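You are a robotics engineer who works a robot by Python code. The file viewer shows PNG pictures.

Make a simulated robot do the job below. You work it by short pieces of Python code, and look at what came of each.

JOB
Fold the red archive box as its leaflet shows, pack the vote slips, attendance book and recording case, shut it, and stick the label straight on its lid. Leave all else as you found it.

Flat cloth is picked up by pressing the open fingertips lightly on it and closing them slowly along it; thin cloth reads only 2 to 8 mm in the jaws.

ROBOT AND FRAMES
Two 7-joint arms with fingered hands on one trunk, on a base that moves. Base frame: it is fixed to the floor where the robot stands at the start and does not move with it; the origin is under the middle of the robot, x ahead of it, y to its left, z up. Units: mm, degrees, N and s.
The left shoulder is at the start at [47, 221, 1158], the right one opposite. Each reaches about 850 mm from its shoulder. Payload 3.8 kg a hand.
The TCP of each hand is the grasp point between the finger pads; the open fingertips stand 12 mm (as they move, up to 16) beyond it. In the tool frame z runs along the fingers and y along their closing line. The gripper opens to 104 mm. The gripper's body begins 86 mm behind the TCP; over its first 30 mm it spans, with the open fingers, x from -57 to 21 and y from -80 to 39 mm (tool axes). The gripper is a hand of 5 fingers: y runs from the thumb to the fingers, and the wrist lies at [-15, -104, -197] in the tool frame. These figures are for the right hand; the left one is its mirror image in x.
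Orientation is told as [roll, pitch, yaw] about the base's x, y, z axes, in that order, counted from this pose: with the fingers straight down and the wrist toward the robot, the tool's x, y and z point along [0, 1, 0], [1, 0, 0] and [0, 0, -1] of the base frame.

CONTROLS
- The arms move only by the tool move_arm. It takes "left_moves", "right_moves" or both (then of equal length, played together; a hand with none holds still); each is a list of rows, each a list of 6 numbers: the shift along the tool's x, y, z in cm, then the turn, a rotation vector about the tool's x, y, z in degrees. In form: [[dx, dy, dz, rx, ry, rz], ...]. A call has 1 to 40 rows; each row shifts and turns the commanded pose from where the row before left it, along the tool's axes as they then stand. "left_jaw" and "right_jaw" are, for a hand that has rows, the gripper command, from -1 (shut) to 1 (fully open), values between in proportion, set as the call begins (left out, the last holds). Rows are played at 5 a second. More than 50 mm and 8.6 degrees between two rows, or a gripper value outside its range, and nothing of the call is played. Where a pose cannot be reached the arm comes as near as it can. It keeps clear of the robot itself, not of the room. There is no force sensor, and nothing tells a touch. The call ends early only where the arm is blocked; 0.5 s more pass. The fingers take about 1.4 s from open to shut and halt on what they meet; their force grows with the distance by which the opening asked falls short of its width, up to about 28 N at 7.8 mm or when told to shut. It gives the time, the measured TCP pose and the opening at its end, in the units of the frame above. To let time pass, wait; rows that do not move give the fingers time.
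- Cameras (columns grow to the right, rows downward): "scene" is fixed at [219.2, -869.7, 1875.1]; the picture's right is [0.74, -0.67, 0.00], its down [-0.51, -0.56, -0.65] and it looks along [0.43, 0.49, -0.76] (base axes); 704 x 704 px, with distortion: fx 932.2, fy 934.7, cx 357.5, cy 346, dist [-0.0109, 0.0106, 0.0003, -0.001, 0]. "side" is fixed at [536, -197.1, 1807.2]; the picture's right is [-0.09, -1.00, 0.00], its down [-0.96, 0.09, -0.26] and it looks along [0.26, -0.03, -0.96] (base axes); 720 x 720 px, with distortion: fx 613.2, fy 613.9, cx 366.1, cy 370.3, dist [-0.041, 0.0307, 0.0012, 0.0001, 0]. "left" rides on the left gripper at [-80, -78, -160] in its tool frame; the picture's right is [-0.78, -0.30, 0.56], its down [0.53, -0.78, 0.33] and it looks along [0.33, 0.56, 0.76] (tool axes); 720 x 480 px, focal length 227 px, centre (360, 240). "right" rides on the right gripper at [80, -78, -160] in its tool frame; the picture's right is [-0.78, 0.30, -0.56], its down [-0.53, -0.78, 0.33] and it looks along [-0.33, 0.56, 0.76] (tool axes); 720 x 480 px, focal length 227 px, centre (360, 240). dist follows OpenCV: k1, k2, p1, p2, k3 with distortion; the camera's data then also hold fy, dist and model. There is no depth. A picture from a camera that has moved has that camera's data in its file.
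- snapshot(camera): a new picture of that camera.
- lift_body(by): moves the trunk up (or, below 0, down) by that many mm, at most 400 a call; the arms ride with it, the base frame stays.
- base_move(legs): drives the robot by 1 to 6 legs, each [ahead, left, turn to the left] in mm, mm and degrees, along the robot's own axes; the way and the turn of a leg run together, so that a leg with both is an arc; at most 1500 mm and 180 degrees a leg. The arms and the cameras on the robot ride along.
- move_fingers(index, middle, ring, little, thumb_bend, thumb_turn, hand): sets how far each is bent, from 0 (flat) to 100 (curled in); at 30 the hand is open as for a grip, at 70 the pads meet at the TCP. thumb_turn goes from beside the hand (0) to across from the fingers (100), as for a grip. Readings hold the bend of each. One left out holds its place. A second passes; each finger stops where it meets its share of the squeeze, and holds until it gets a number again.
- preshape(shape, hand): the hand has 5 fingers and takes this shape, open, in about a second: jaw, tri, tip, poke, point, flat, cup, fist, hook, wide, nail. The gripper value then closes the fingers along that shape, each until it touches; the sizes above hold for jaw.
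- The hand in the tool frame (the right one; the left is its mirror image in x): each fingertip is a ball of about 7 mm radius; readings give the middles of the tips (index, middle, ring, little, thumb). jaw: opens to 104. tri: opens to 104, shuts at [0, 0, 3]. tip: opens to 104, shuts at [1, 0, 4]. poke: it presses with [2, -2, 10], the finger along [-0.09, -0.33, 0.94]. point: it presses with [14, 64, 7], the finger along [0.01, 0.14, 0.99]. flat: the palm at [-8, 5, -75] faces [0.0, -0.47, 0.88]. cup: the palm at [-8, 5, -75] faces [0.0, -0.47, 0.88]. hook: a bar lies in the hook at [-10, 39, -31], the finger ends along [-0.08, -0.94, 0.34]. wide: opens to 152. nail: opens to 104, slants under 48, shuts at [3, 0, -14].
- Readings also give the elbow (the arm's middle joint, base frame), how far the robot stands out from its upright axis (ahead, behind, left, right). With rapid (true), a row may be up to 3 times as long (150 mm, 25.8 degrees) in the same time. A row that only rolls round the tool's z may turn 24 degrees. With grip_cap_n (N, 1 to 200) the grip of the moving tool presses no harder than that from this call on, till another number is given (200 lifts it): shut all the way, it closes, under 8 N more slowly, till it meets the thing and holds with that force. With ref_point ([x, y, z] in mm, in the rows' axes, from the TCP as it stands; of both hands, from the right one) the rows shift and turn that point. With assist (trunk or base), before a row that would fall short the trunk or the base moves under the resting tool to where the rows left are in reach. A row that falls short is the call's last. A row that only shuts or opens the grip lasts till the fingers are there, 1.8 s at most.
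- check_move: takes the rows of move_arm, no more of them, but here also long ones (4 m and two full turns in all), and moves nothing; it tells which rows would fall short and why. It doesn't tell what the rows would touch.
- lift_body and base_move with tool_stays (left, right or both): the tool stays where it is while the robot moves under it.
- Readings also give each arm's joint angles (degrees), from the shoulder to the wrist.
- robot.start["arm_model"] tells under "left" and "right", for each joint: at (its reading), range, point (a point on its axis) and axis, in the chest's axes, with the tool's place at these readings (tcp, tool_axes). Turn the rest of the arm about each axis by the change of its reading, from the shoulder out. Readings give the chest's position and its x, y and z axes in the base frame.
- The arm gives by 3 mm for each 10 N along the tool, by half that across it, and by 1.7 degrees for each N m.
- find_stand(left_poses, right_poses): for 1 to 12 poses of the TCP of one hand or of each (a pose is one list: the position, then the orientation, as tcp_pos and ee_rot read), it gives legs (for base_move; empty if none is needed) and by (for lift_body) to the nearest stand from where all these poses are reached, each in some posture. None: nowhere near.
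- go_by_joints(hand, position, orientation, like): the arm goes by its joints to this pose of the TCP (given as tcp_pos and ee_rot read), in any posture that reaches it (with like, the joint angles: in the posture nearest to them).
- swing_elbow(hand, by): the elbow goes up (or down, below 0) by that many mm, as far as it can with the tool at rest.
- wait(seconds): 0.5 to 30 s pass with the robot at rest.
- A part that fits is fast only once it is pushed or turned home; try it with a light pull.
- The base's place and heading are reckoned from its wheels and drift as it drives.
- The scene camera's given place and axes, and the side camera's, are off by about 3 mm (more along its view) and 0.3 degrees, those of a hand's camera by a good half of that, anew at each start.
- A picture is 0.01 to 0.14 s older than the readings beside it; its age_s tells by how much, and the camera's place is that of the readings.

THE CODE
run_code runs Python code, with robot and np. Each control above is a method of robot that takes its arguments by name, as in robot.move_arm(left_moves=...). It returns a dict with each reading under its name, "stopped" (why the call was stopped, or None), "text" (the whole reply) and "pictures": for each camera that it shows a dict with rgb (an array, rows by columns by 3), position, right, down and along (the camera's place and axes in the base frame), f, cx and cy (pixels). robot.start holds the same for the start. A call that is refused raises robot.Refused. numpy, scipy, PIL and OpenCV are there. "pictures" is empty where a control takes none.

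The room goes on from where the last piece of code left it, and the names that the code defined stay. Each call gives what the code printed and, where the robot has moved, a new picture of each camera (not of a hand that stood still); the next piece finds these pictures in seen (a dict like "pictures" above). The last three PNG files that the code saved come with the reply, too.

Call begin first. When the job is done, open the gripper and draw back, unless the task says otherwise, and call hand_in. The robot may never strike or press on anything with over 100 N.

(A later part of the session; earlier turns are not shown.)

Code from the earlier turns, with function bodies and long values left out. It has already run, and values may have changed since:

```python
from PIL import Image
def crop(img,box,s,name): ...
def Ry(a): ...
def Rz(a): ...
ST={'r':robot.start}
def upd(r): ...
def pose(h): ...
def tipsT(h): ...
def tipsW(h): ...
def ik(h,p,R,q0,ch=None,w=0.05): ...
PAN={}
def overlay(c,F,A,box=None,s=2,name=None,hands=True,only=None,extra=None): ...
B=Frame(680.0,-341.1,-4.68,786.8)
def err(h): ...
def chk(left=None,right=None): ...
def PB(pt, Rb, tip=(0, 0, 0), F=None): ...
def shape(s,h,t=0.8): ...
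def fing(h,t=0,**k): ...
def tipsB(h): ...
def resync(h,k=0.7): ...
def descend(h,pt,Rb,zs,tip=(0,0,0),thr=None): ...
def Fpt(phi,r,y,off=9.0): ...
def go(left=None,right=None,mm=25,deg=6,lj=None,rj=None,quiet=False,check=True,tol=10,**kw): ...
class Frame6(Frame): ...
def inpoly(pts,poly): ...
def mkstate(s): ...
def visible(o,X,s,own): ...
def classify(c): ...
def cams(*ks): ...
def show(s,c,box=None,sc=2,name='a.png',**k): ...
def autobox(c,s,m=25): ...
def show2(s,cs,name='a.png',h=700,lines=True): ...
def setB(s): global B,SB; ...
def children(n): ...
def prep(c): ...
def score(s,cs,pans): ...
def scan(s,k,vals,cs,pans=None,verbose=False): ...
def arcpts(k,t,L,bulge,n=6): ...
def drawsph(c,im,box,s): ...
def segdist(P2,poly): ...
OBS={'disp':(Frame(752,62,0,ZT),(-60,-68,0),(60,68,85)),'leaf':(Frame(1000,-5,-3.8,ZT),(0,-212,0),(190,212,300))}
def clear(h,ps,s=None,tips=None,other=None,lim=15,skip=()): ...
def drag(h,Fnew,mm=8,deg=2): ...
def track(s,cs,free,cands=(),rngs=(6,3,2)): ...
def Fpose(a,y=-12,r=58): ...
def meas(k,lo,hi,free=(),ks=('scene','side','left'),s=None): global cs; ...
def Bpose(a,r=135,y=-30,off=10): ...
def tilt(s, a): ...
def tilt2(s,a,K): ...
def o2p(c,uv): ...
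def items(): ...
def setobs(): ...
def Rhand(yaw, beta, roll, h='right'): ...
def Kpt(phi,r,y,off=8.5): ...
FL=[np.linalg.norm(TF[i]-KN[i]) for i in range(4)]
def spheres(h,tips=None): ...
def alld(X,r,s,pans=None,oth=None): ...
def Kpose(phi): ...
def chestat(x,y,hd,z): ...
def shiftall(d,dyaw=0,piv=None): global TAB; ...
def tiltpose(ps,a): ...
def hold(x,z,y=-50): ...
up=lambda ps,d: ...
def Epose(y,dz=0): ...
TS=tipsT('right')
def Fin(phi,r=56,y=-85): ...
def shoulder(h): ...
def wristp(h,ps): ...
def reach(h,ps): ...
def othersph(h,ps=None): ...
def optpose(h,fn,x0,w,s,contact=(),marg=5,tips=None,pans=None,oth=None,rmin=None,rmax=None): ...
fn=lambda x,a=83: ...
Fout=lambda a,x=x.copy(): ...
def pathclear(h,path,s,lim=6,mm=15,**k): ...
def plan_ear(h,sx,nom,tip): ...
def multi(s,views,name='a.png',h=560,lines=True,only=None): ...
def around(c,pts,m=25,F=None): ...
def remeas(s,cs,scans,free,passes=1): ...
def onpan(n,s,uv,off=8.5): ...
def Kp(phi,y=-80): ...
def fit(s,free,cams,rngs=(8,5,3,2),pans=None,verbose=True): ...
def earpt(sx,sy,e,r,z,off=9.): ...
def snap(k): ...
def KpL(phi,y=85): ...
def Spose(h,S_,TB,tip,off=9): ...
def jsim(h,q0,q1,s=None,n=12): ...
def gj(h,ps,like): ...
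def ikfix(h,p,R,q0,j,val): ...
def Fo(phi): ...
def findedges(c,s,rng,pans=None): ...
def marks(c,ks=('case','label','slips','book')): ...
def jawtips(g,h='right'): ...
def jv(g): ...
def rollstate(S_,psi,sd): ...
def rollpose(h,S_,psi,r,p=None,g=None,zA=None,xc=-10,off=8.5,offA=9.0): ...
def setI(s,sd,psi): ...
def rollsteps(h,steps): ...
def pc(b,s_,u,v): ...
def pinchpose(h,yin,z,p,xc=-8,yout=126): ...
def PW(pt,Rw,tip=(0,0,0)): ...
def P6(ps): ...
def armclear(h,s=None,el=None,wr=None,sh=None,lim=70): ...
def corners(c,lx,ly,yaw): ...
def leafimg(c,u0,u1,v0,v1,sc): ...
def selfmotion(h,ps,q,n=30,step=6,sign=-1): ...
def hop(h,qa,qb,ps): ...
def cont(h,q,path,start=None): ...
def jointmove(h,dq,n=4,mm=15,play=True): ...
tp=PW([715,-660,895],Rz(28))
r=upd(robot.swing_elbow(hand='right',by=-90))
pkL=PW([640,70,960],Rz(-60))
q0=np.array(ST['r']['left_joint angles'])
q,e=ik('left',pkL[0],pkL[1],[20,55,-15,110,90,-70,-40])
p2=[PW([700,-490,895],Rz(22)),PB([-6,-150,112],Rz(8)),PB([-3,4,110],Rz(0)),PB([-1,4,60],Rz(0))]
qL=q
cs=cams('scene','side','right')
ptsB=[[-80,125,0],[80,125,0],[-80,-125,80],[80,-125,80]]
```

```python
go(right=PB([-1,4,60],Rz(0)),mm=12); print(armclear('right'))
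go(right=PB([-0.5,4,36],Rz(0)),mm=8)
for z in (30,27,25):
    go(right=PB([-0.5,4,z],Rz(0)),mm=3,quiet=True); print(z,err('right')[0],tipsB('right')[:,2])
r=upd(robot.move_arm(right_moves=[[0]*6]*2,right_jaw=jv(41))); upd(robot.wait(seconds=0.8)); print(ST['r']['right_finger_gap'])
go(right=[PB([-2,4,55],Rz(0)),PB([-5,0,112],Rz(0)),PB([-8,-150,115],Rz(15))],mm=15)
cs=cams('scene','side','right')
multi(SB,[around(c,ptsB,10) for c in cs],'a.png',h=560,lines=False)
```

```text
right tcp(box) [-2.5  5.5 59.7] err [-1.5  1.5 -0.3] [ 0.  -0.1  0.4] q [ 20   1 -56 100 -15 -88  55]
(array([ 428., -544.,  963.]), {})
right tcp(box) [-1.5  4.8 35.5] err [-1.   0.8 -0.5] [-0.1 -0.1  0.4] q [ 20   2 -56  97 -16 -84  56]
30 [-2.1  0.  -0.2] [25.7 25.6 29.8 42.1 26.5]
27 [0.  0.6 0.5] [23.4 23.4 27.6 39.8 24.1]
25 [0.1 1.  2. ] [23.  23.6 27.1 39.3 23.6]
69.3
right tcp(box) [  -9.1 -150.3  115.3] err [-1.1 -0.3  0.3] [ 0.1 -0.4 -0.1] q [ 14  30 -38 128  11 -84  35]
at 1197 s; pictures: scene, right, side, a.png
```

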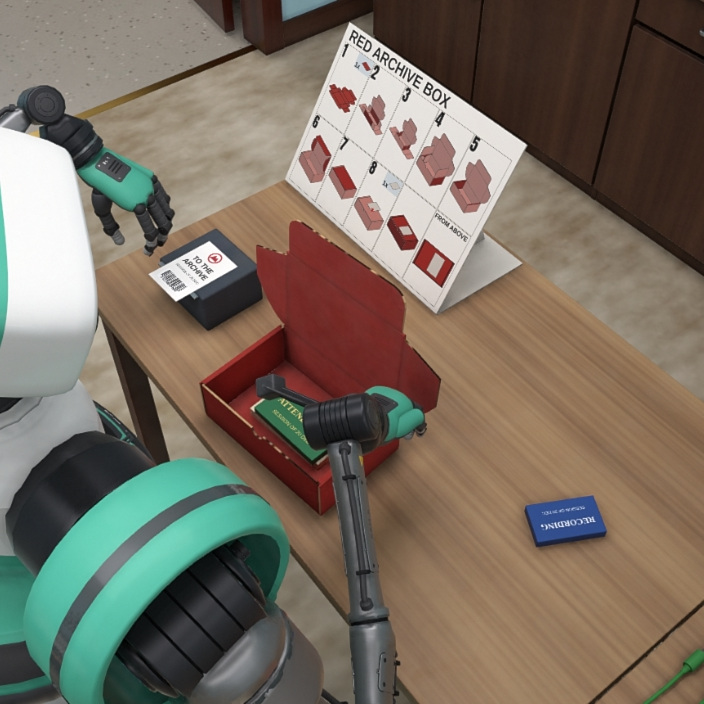

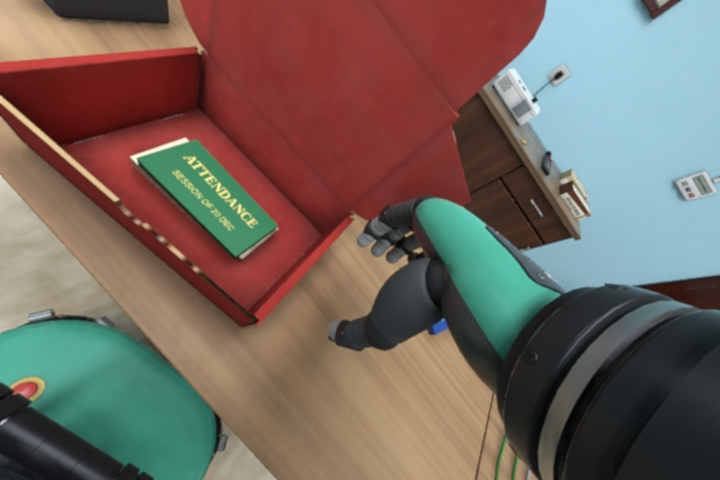

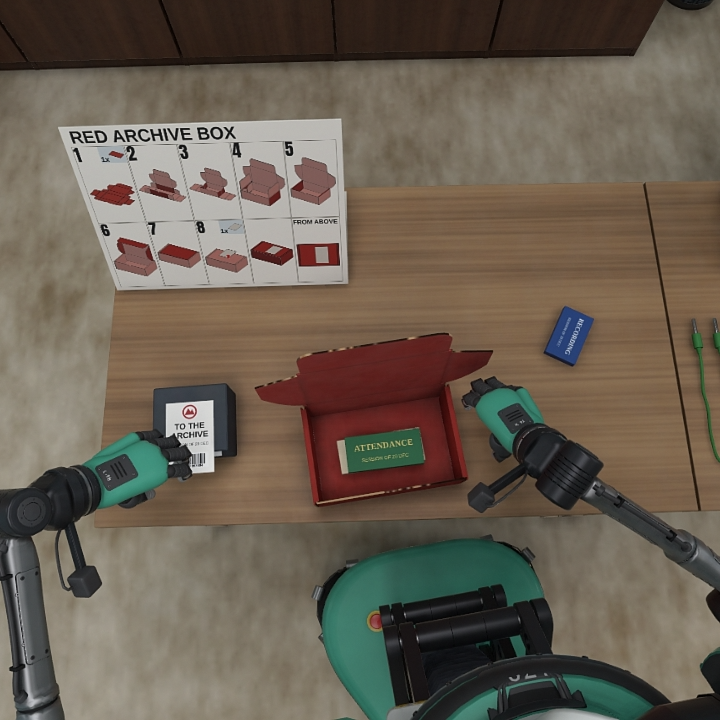

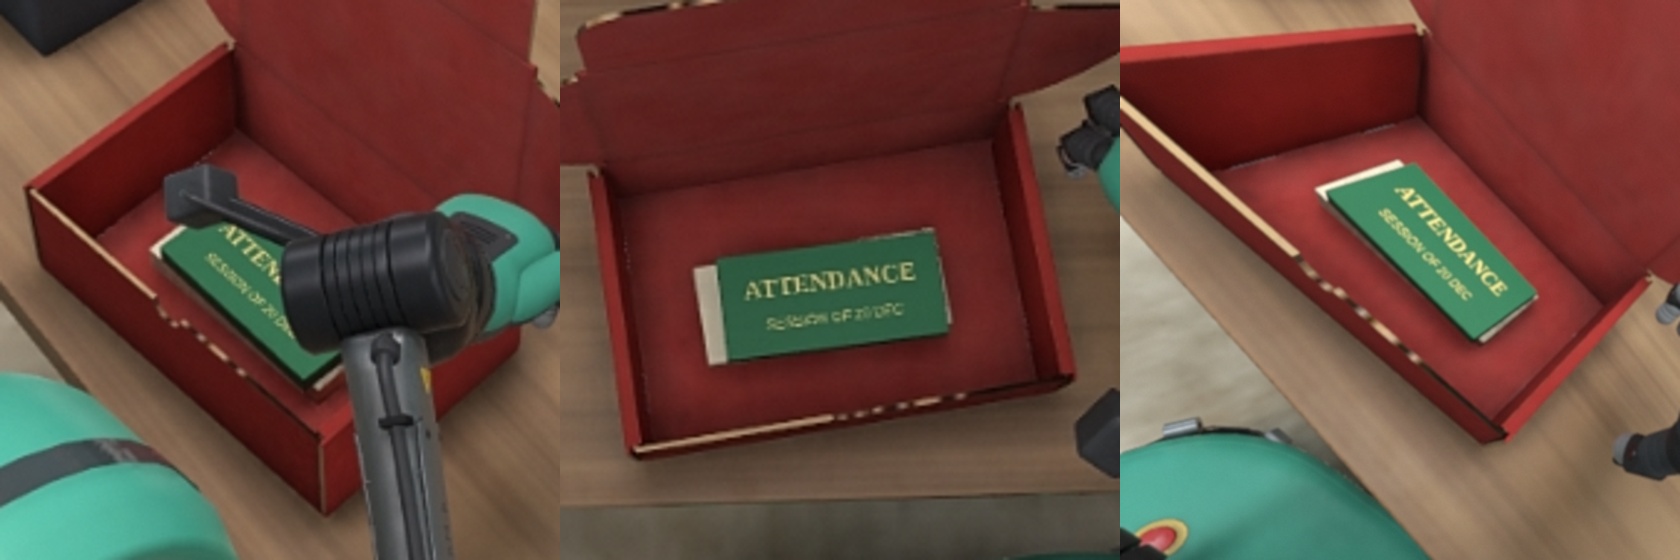

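```python
Rc_=Rz(57.7); cc=np.array([849.6,-587.8,795.3])
psC=PW([cc[0]+0.5,cc[1]+0.5,793.5],Rc_)
pC=[PW([720,-520,900],Rz(40)),up(psC,70),up(psC,28)]
pathclear('right',pC,SB,lim=30); chk(right=pC+[psC])
go(right=pC,rj=jv(41),mm=20); print(armclear('right'))
cs=cams('scene','side','right')
Xc=corners(cc,54,93,57.7)
a=overlay(cs[2],None,None,(230,190,450,370),4,extra=Xc); b=overlay(cs[1],None,None,(520,280,640,400),6,extra=Xc)
o=Image.new('RGB',(1600,720)); o.paste(a,(0,0)); o.paste(b,(880,0)); o.save('a.png')
```

```text
path {'dR': ('f1', 18.8), 'table': ('tip1', 25.3), 'case': ('tip1', 18.4)} reach 325 541
every row is in reach
right fingertips at the last pose, as now bent (base frame): [[867.0, -550.0, 790.0], [881.0, -559.0, 790.0], [894.0, -567.0, 794.0], [910.0, -573.0, 807.0], [827.0, -623.0, 791.0]]
right tcp(box) [ 140.7 -357.2   36. ] err [-1.6 -0.3 -1. ] [-0.   0.1 -0.2] q [ 34  39 -28  71  75 -63 -53]
(array([ 482., -733., 1054.]), {})
at 1201 s; pictures: scene, right, side, a.png
```

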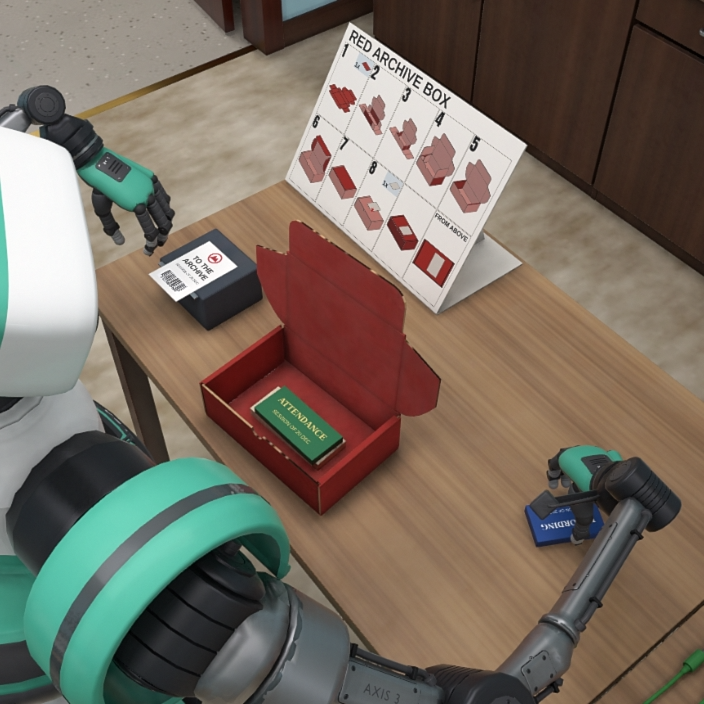

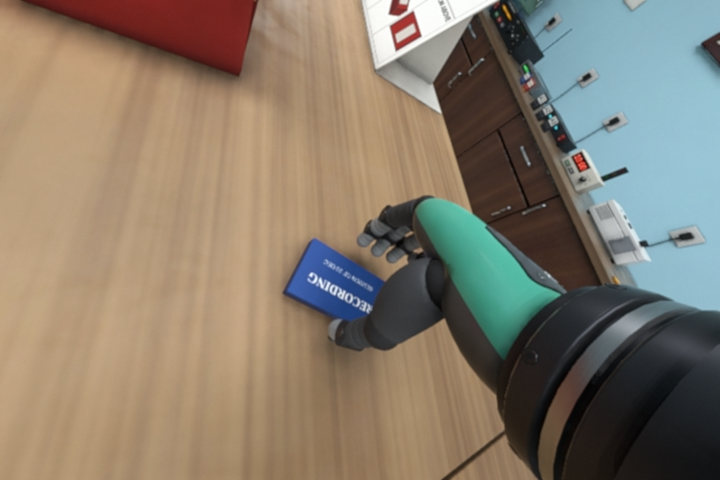

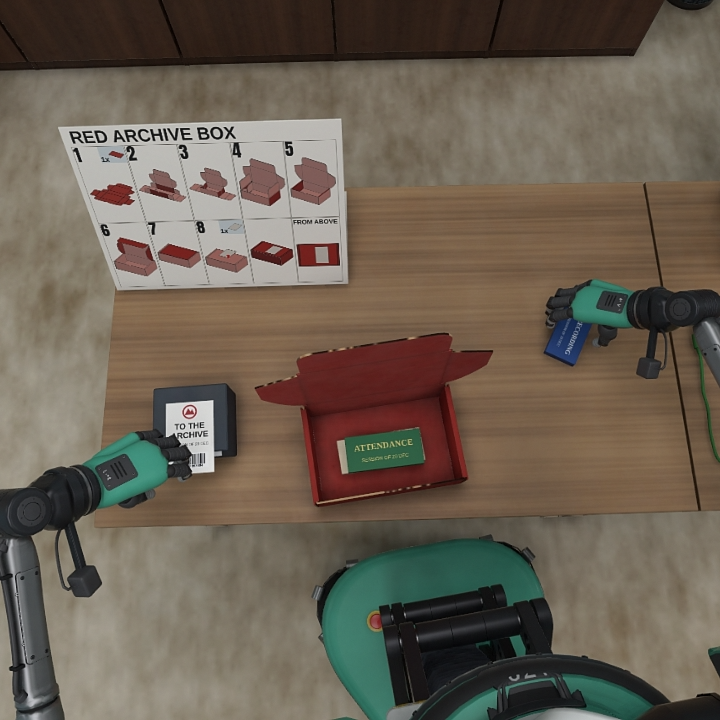

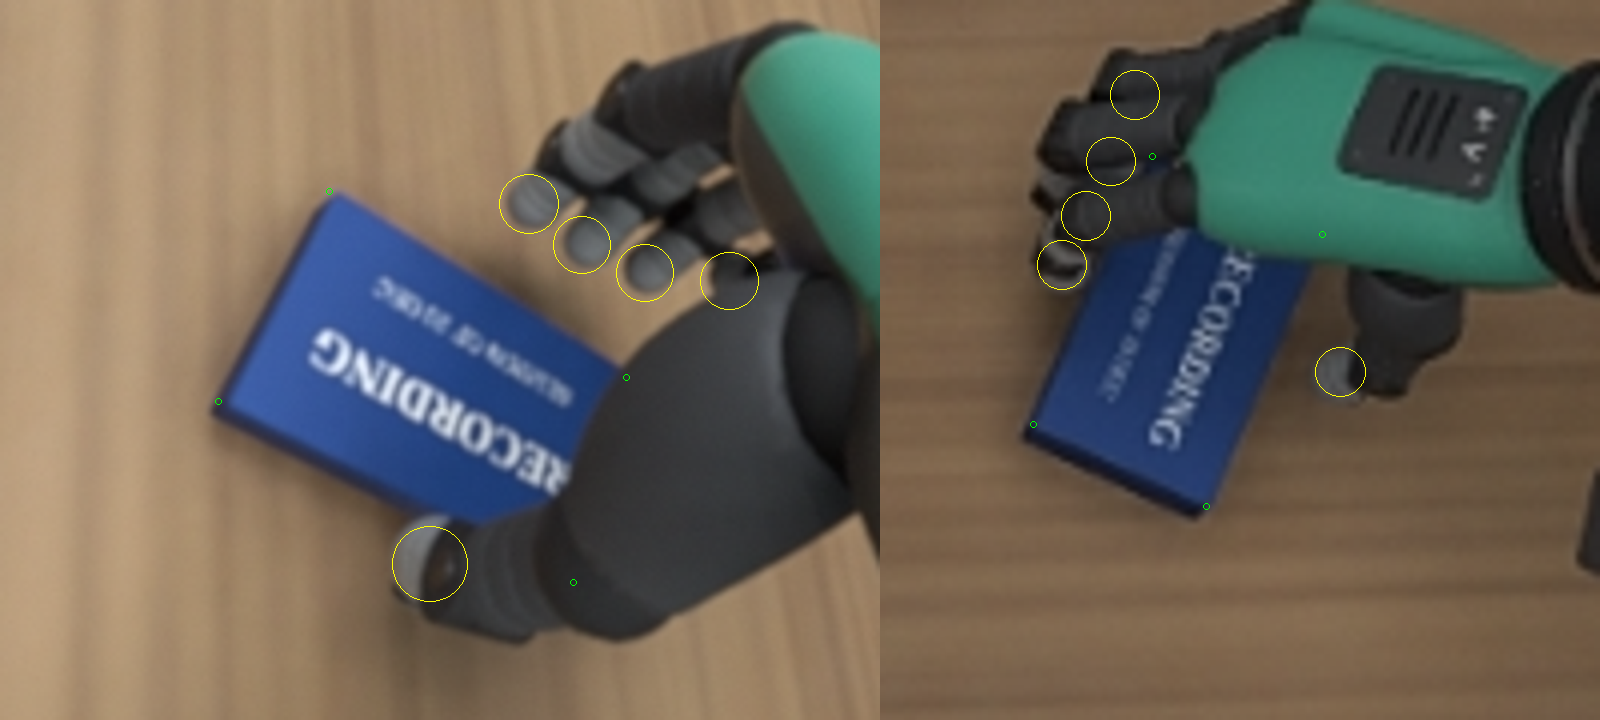

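```python
psC=PW([cc[0]+1.2,cc[1]+0.5,793.5],Rc_)
go(right=up(psC,8),mm=7); go(right=psC,mm=3); print(tipsW('right')[:,2])
r=upd(robot.move_arm(right_moves=[[0]*6]*2,right_jaw=-1,grip_cap_n=16)); upd(robot.wait(seconds=0.8))
print(ST['r']['right_finger_gap'],err('right')); pk0=pose('right')
go(right=up(psC,18),mm=6); print(ST['r']['right_finger_gap'],pk0[0]-cc)
cs=cams('scene','side','right')
overlay(cs[2],None,None,(230,190,450,370),4,name='a.png',extra=Xc+(pose('right')[0]-pk0[0]))
OBS.pop('case')
pD=[up(psC,100),PW([715,-540,900],Rz(35)),PB([-8,-150,115],Rz(12)),PB([-3,2,112],Rz(0)),PB([-1,2,70],Rz(0))]
pathclear('right',pD,SB,lim=30); chk(right=pD)
```

```text
right tcp(box) [ 142.3 -356.3   19.1] err [-0.8  0.7  2.1] [-0.   0.1 -0.3] q [ 34  38 -29  68  75 -62 -55]
right tcp(box) [ 141.8 -356.7    9.4] err [-1.3  0.3  0.4] [-0.1  0.1 -0.3] q [ 34  37 -29  66  75 -61 -56]
[789.9 789.1 793.7 806.6 791.4]
47.7 (array([-1.3,  0.1,  0.6]), array([-0.1,  0.1, -0.3]))
right tcp(box) [ 142.6 -358.1   26.6] err [-0.5 -1.2 -0.4] [-0.1  0.1 -0.3] q [ 34  38 -28  69  75 -62 -54]
47.3 [-0.1  0.5 -1.2]
path {'table': ('tip0', 29.0), 'dR': ('f1', 24.9), 'SR': ('tip1', 27.3), 'rR': ('tip1', 27.2), 'IR': ('tip1', 27.3), 'lid': ('f1', 18.3), 'F': ('f4', 23.6), 'K': ('f1', 21.6)} reach 321 540
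every row is in reach
right fingertips at the last pose, as now bent (base frame): [[710.0, -232.0, 850.0], [713.0, -249.0, 850.0], [714.0, -266.0, 854.0], [711.0, -281.0, 866.0], [646.0, -242.0, 851.0]]
at 1207 s; pictures: scene, right, side, a.png
```

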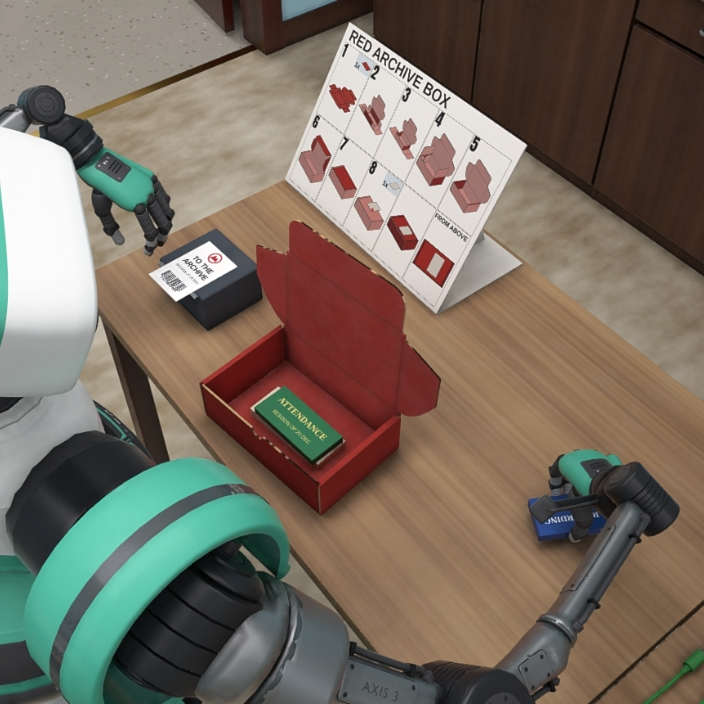

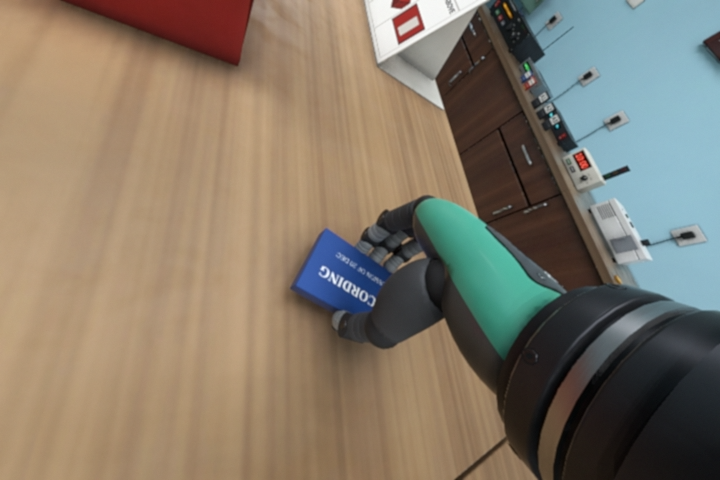

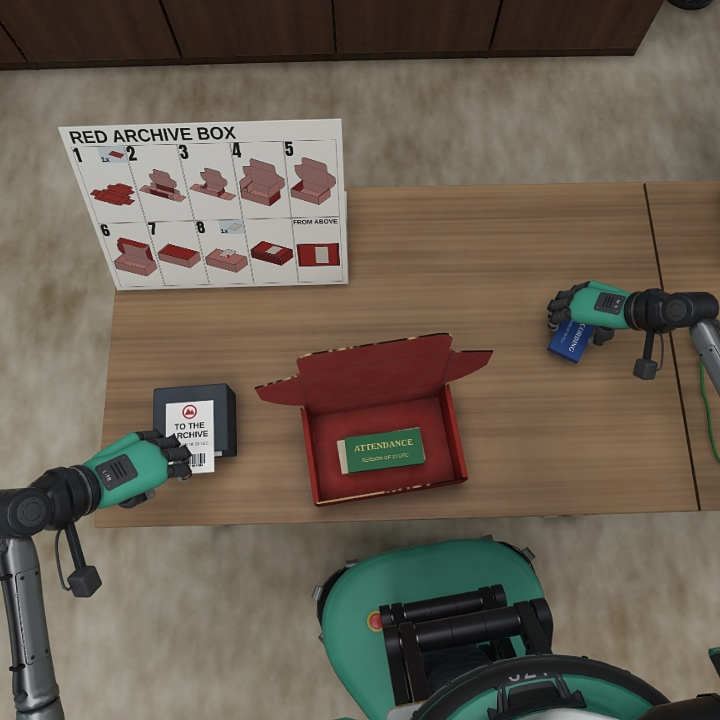

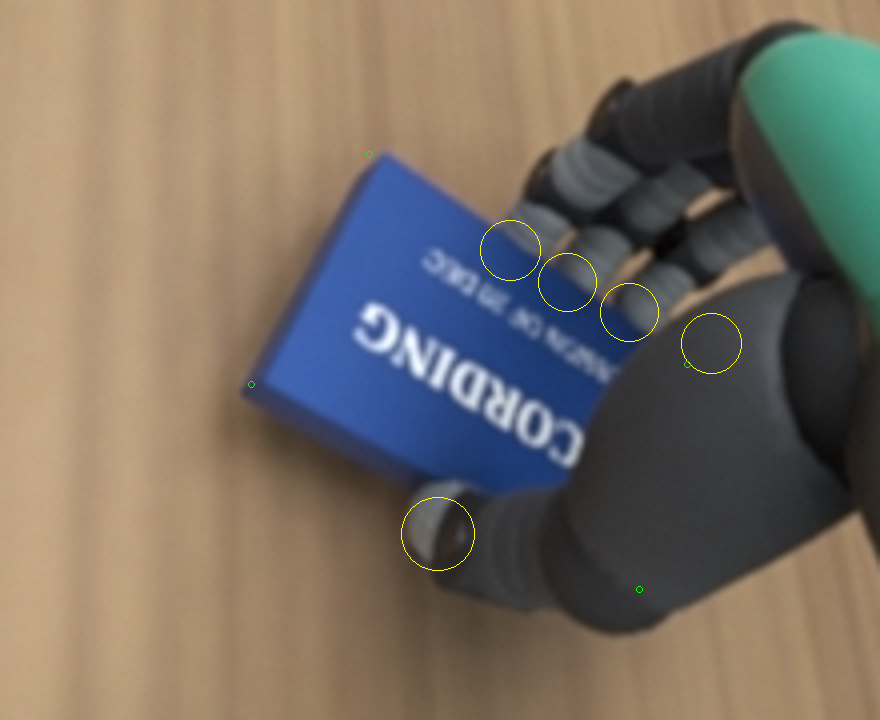

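```python
go(right=pD,mm=18); print(ST['r']['right_finger_gap'])
go(right=PB([-0.5,1,50],Rz(0)),mm=8)
for z in (44,41,39):
    go(right=PB([-0.5,1,z],Rz(0)),mm=3,quiet=True); print(z,err('right')[0],tipsB('right')[:,2])
crop(snap('right')['rgb'],(200,150,480,400),3,'b.png')
```

```text
right tcp(box) [-0.6  2.6 69.5] err [ 0.4  0.6 -0.5] [-0.1  0.1 -0.1] q [ 23   3 -57 101 -13 -90  56]
47.2
right tcp(box) [-0.9  0.8 49.3] err [-0.4 -0.2 -0.7] [-0.1  0.  -0.1] q [ 22   3 -58 100 -13 -87  57]
44 [ 0.2  0.1 -0.5] [38.8 39.5 43.2 55.8 40.7]
41 [1.3 0.1 0.4] [36.7 37.4 41.1 53.7 38.6]
39 [1.5 0.4 2. ] [36.3 37.  40.7 53.3 38.2]
at 1217 s; pictures: scene, right, side, b.png
```

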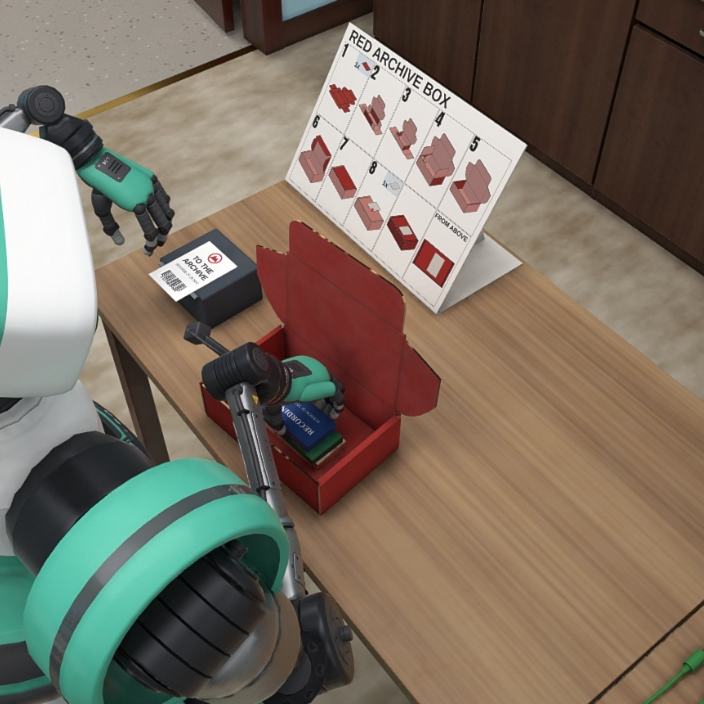

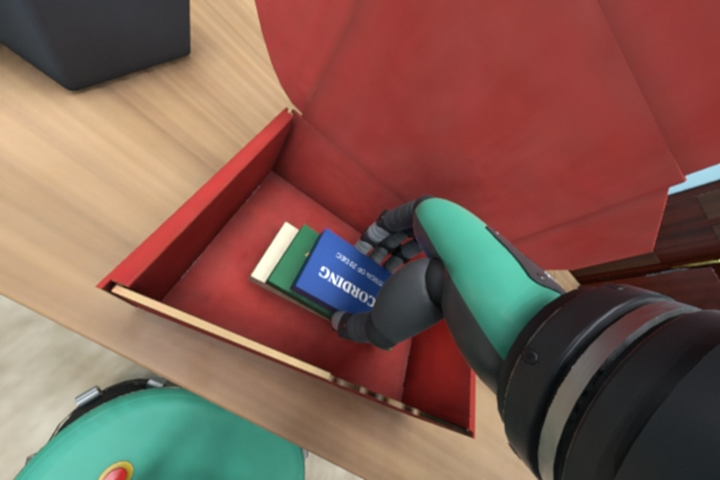

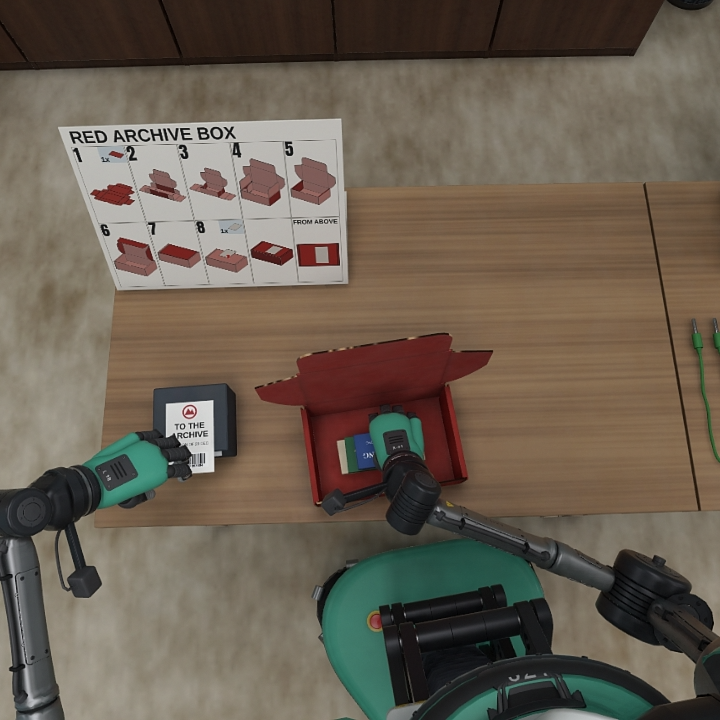

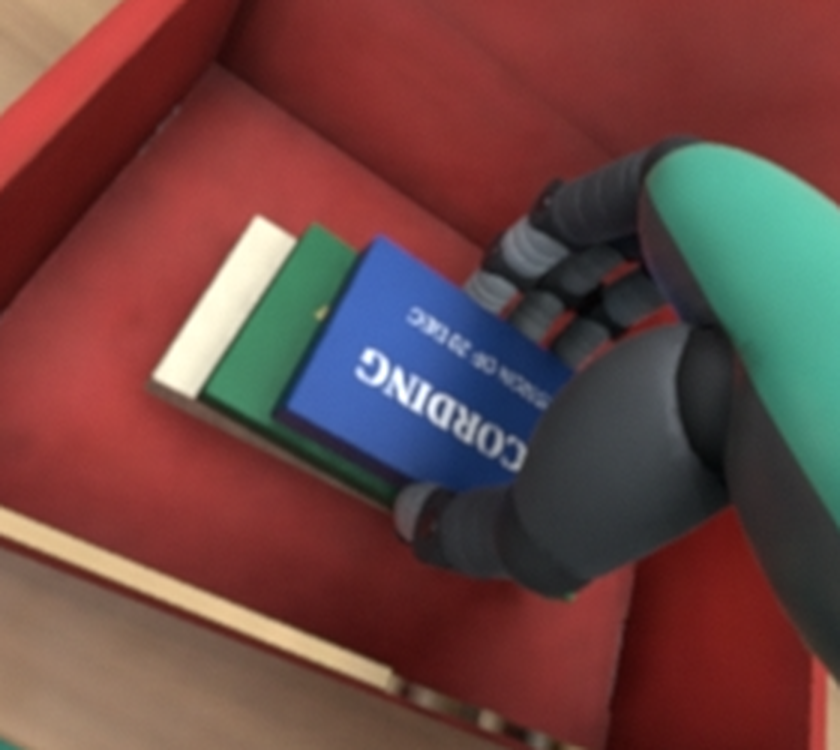

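```python
go(right=PB([-0.5,1,40.5],Rz(0)),mm=3,quiet=True)
r=upd(robot.move_arm(right_moves=[[0]*6]*2,right_jaw=jv(40),grip_cap_n=200)); upd(robot.wait(seconds=0.8)); print(ST['r']['right_finger_gap'])
go(right=[PB([-3,1,70],Rz(0)),PB([-6,0,115],Rz(0)),PB([-15,-170,120],Rz(30)),PB([-30,-270,140],Rz(60))],mm=15)
cs=cams('scene','side','right','left')
s=fit(SB,['x','y','yaw','K','lid','F'],cs,rngs=(4,2)); setB(s)
multi(SB,[around(c,ptsB,10) for c in cs[:3]],'a.png',h=560,lines=False)
for n in ['F','K','lid','tuck','dL','dR']: print(n,PAN[n])
```

```text
68.1
right tcp(box) [ -30.9 -269.9  140. ] err [-0.9  0.1  0. ] [-0.2 -0.3 -0.2] q [  9  65 -20 126  76 -60 -22]
{'x': 681.9, 'y': -241.8, 'yaw': 4.1, 'K': 85.7, 'lid': -0.2, 'F': 90.0} med 0.53 n 1206
F ('base', (-74.5, 0), (0, 1), [(-74.5, -115), (-147.5, -115), (-147.5, -10), (-138, -5), (-138, 5), (-147.5, 10), (-147.5, 115), (-74.5, 115)])
K ('base', (74.5, 0), (0, -1), [(74.5, -115), (147, -115), (147, 115), (74.5, 115)])
lid ('K', (147, 0), (0, -1), [(147, -107.5), (294, -107.5), (294, 107.5), (147, 107.5)])
tuck ('lid', (294, 0), (0, -1), [(294, -103), (345, -102), (356, -96), (360, -85), (360, 85), (356, 96), (345, 102), (294, 103)])
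dL ('lid', (0, 107.5), (1, 0), [(150, 107.5), (152, 118), (160, 132), (175, 147), (212, 171), (265, 171), (287, 107.5)])
dR ('lid', (0, -107.5), (-1, 0), [(150, -107.5), (152, -118), (160, -132), (175, -147), (212, -171), (265, -171), (287, -107.5)])
at 1225 s; pictures: scene, right, side, a.png
```

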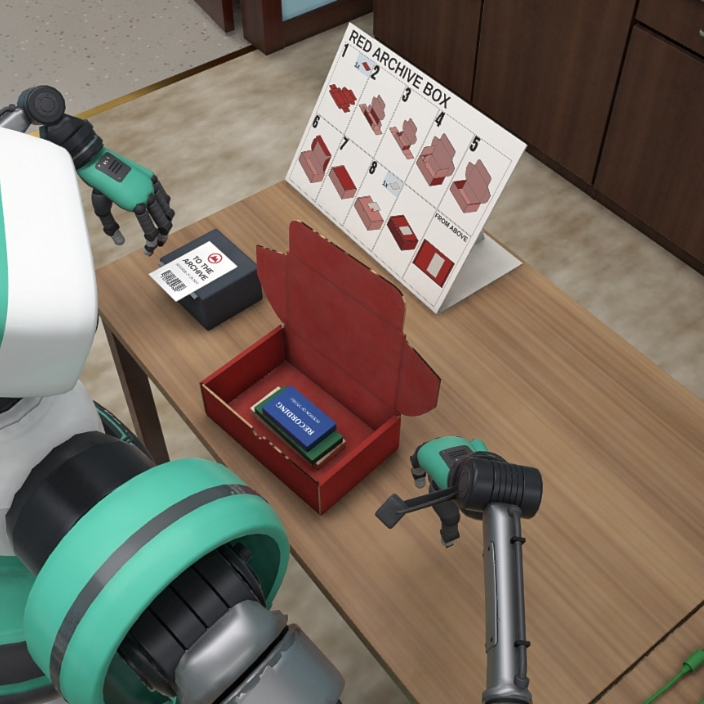

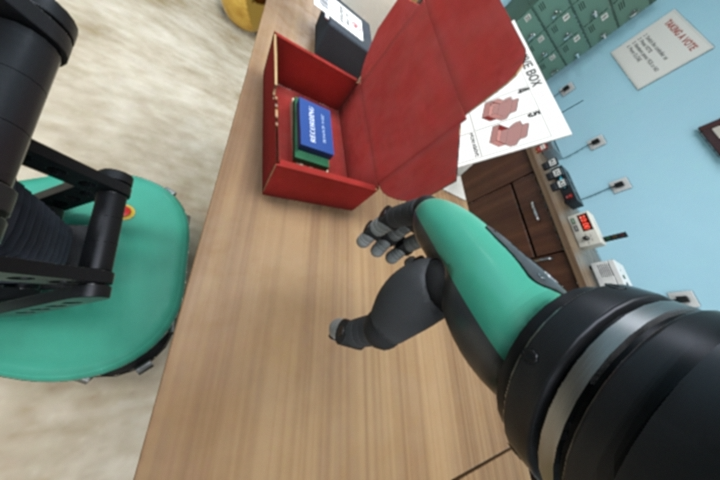

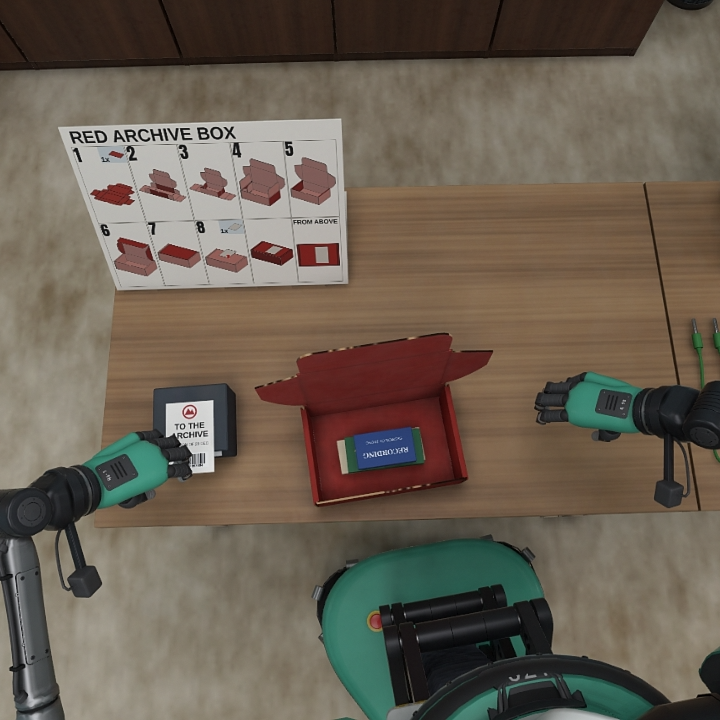

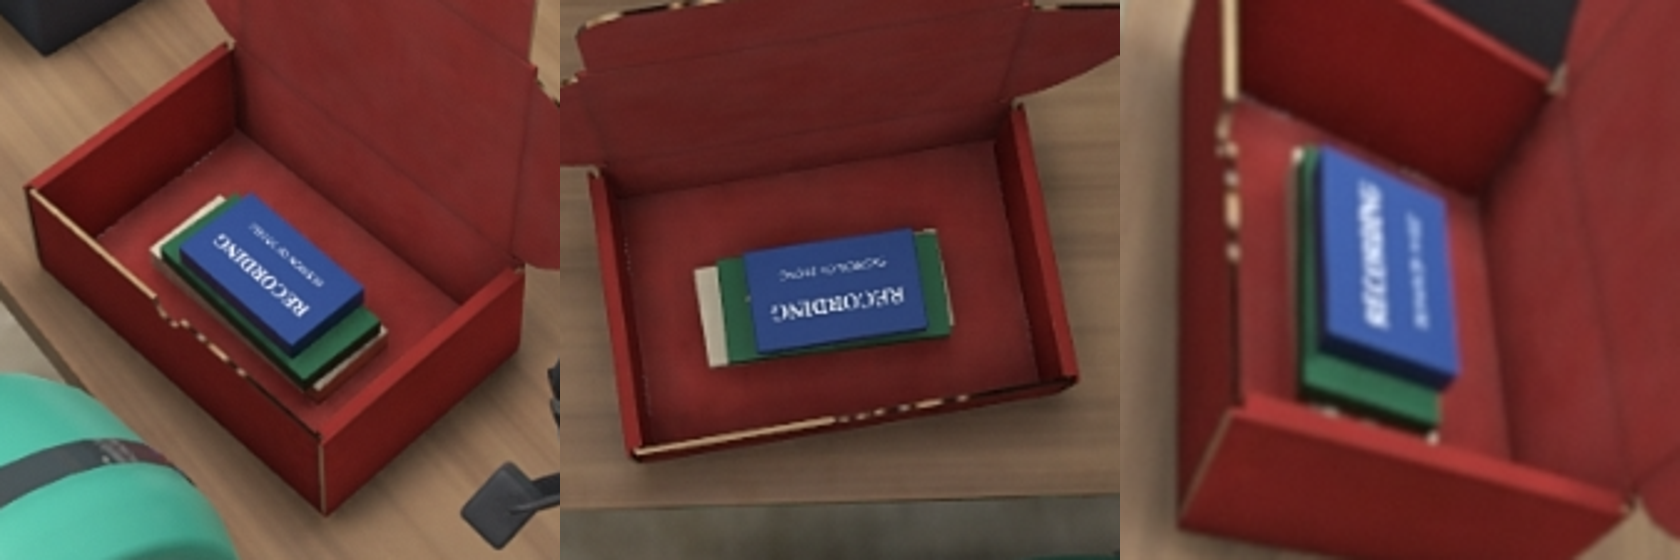

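```python
pp=PB([-3,-113.5,42],Rz(92))
path=[PB([-10,-200,130],Rz(80)),up(pp,75)]
pathclear('right',path+[pp],SB,lim=20,tips=jawtips(22))
go(right=path,rj=jv(22)); upd(robot.wait(seconds=0.5))
go(right=pp,mm=12)
r=upd(robot.move_arm(right_moves=[[0]*6]*2,right_jaw=-1,grip_cap_n=12)); upd(robot.wait(seconds=0.8)); print(ST['r']['right_finger_gap'],err('right'))
pp2=(pp[0]+np.array([0,-90,0.5]),pp[1])
go(right=pp2,mm=7)
r=upd(robot.move_arm(right_moves=[[0]*6]*2,right_jaw=jv(22),grip_cap_n=200)); upd(robot.wait(seconds=0.8))
go(right=up(pp2,85),mm=15)
cs=cams('scene','side','right','left')
s=fit(dict(SB,y=SB['y']-90,yaw=SB['yaw']-2),['x','y','yaw'],cs,rngs=(12,8,5,3)); s=fit(s,['x','y','yaw','K','lid','F'],cs,rngs=(3,2)); setB(s)
show2(s,cs[:2])
shape('flat','left'); print(tipsT('left'))
```

```text
path {'SR': ('tip4', 9.4), 'rR': ('tip4', 10.1), 'IR': ('tip0', 11.9), 'eKR': ('tip4', 13.9), 'eFR': ('tip4', 12.2)} reach 346 456
right tcp(box) [  -3.7 -113.   118.1] err [-0.7  0.5  1.1] [-0.2  0.2 -0.2] q [ 37  32 -45 105  72 -78 -44]
right tcp(box) [  -2.6 -111.8   42.2] err [0.4 1.7 0.2] [ 0.2  0.1 -0.1] q [ 32  31 -48  97  70 -70 -52]
0.0 (array([-0.7,  1.4, -0.2]), array([0. , 0. , 0.2]))
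right tcp(box) [ -10.5 -203.5   42.7] err [-1.  -0.3  0.2] [ 0.1  0.1 -0.1] q [ 26  43 -41 101  79 -71 -61]
right tcp(box) [  -9.2 -202.6  126.3] err [ 0.3  0.6 -1.2] [ 0.1  0.  -0.1] q [ 31  46 -37 109  83 -78 -52]
{'x': 688.9, 'y': -331.9, 'yaw': 0.2} med 0.65 n 1063
{'x': 688.6, 'y': -332.1, 'yaw': 0.3, 'K': 85.1, 'lid': 0.3, 'F': 88.9} med 0.5 n 988
[[-11.4  97.1 -25.2]
 [ 10.9 106.5 -19.8]
 [ 31.8  98.8 -23.9]
 [ 55.1  75.7 -36.2]
 [-40.4  57.4 -46.6]]
at 1241 s; pictures: scene, right, left, side, a.png
```

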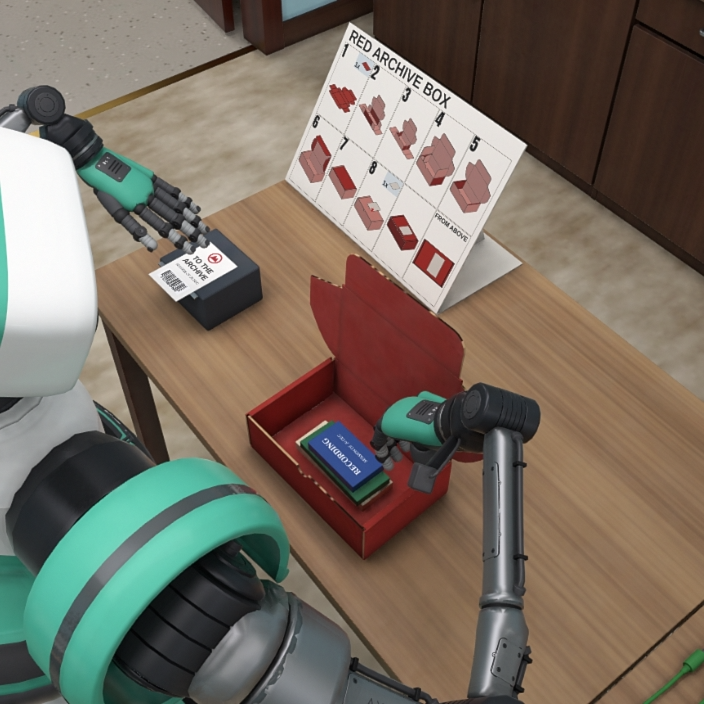

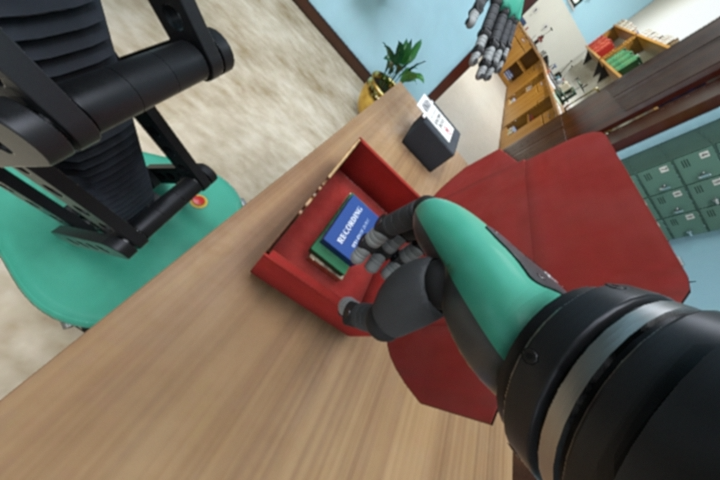

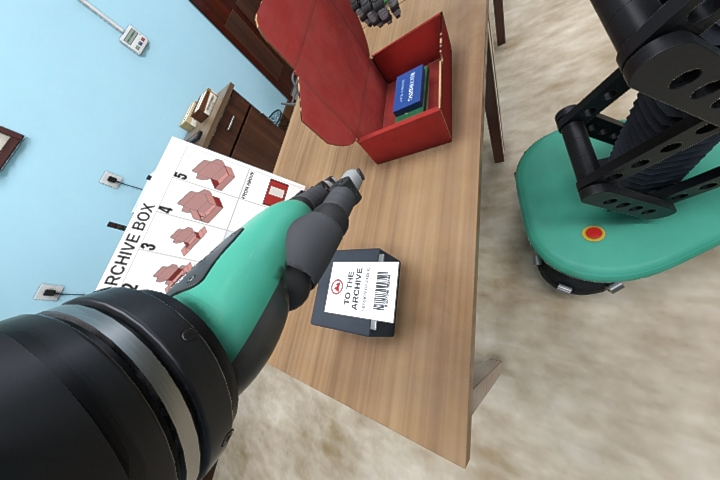

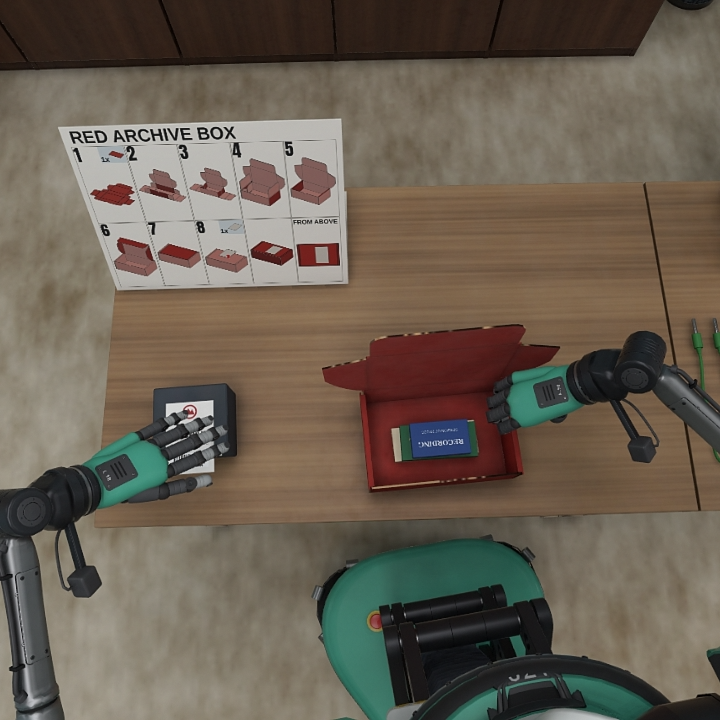

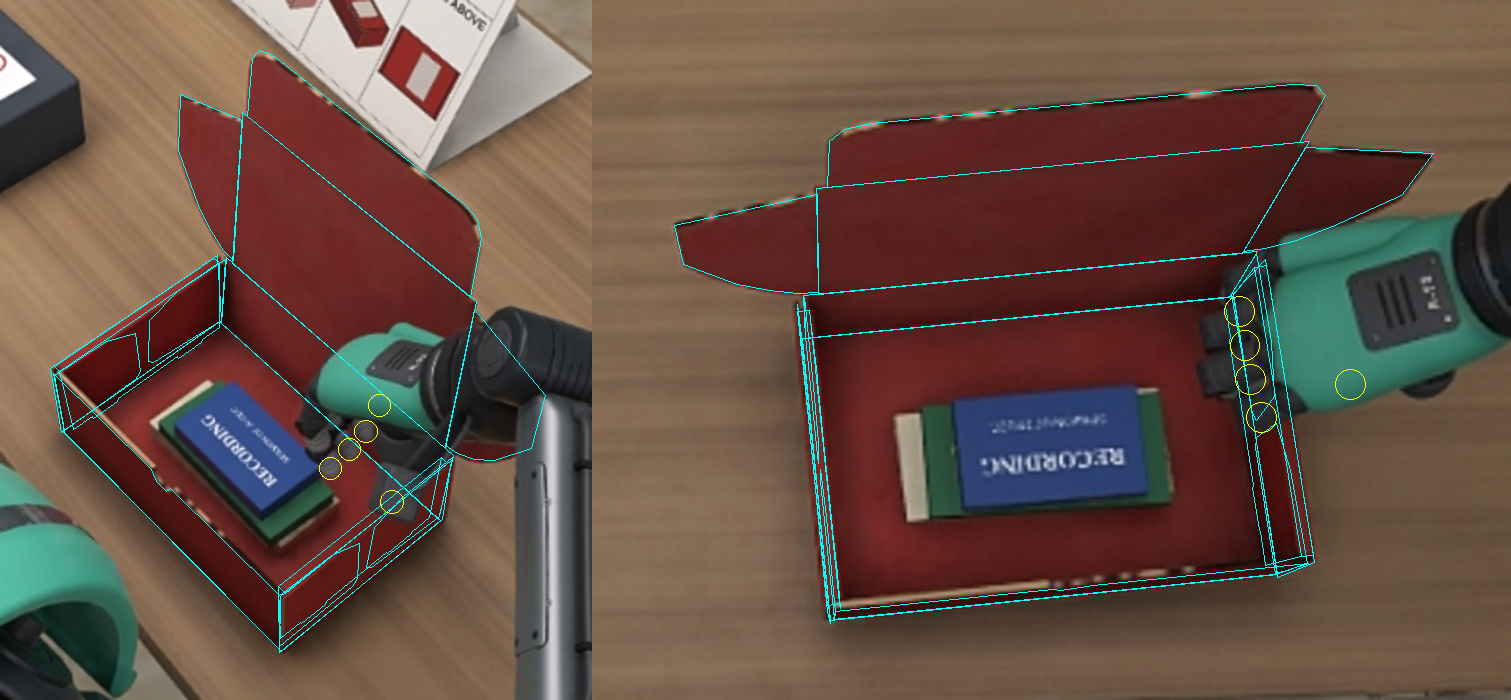

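```python
FLAT_L=np.array(tipsT('left'))
ML=(FLAT_L[1]+FLAT_L[2])/2
go(right=PB([-40,-190,215],Rz(50)@Ry(-15)),mm=20)
fing('right',0.8,index=48,middle=48,ring=48,little=48,thumb_bend=5,thumb_turn=5); HK_R=np.array(tipsT('right')); print(HK_R)
MR=HK_R[:3].mean(0)
r=upd(robot.lift_body(by=60,tool_stays='both')); print(r['chest position'],r['left_joint angles'],r['right_joint angles'])
def fulc(s_,back=0,y=0):
    P=onpan('lid',s_,(147+122,y),-(9+back)); return PB(P,Rhand(-22.5,-8,0,'left'),ML)
def tuckpose(s_,phi,r,pitch=30,off=8.5,y=0):
    P=onpan('tuck',dict(s_,tuck=phi),(294+r,y),off); return PB(P,Ry(-pitch),MR)
FL=fulc(SB); print(B.l(FL[0]),reach('left',FL),clear('left',FL,dict(SB,tuck=100),tips=FLAT_L,other=PB([0,-500,300],Rz(0)),lim=25))
TS=[(0,55,28),(15,54,28),(30,52,28),(45,50,28),(60,48,26),(75,46,24),(90,44,22),(100,43,20)]
for phi,r_,p in TS:
    ps=tuckpose(SB,phi,r_,p); print(phi,B.l(ps[0]),round(reach('right',ps)),clear('right',ps,dict(SB,tuck=phi),tips=HK_R,other=FL,lim=30))
```

```text
right tcp(box) [ -39.3 -189.1  215.5] err [0.7 0.9 0.5] [ 0.1 -0.2 -0.3] q [-33  63  25 142  76 -47 -13]
[[  6.5  35.7   3.5]
 [-10.6  36.7   3.8]
 [-27.2  36.4   0.1]
 [-42.1  38.4 -13.5]
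 [ 93.3 -60.8 -52.6]]
[260.7, -352.0, 1300.4] [-4.8, 55.0, 11.2, 96.5, 89.2, -81.2, -66.0] [-32.2, 65.9, 11.4, 135.0, 71.7, -37.0, -16.4]
Traceback (most recent call last):
  File "code158", line 11, in <module>
    FL=fulc(SB); print(B.l(FL[0]),reach('left',FL),clear('left',FL,dict(SB,tuck=100),tips=FLAT_L,other=PB([0,-500,300],Rz(0)),lim=25))
                                                   ~~~~~^^^^^^^^^^^^^^^^^^^^^^^^^^^^^^^^^^^^^^^^^^^^^^^^^^^^^^^^^^^^^^^^^^^^^^^^^^^^^
  File "code25", line 10, in clear
    n,X,r=spheres(h,tips); X=ps[0]+X@ps[1].T; out={}
          ~~~~~~~^^^^^^^^
  File "code38", line 10, in spheres
    ps=arcpts(KN[i],tp[i],FL[i],bl,7)
  File "code24", line 6, in arcpts
    ths=np.linspace(1e-3,2.6,300); th=ths[np.abs(np.sin(ths)/ths-min(d/L,1)).argmin()]; R_=d/2/np.sin(th)
                                                                 ~~~^^^^^^^
ValueError: The truth value of an array with more than one element is ambiguous. Use a.any() or a.all()
at 1247 s; pictures: scene, right, side
```

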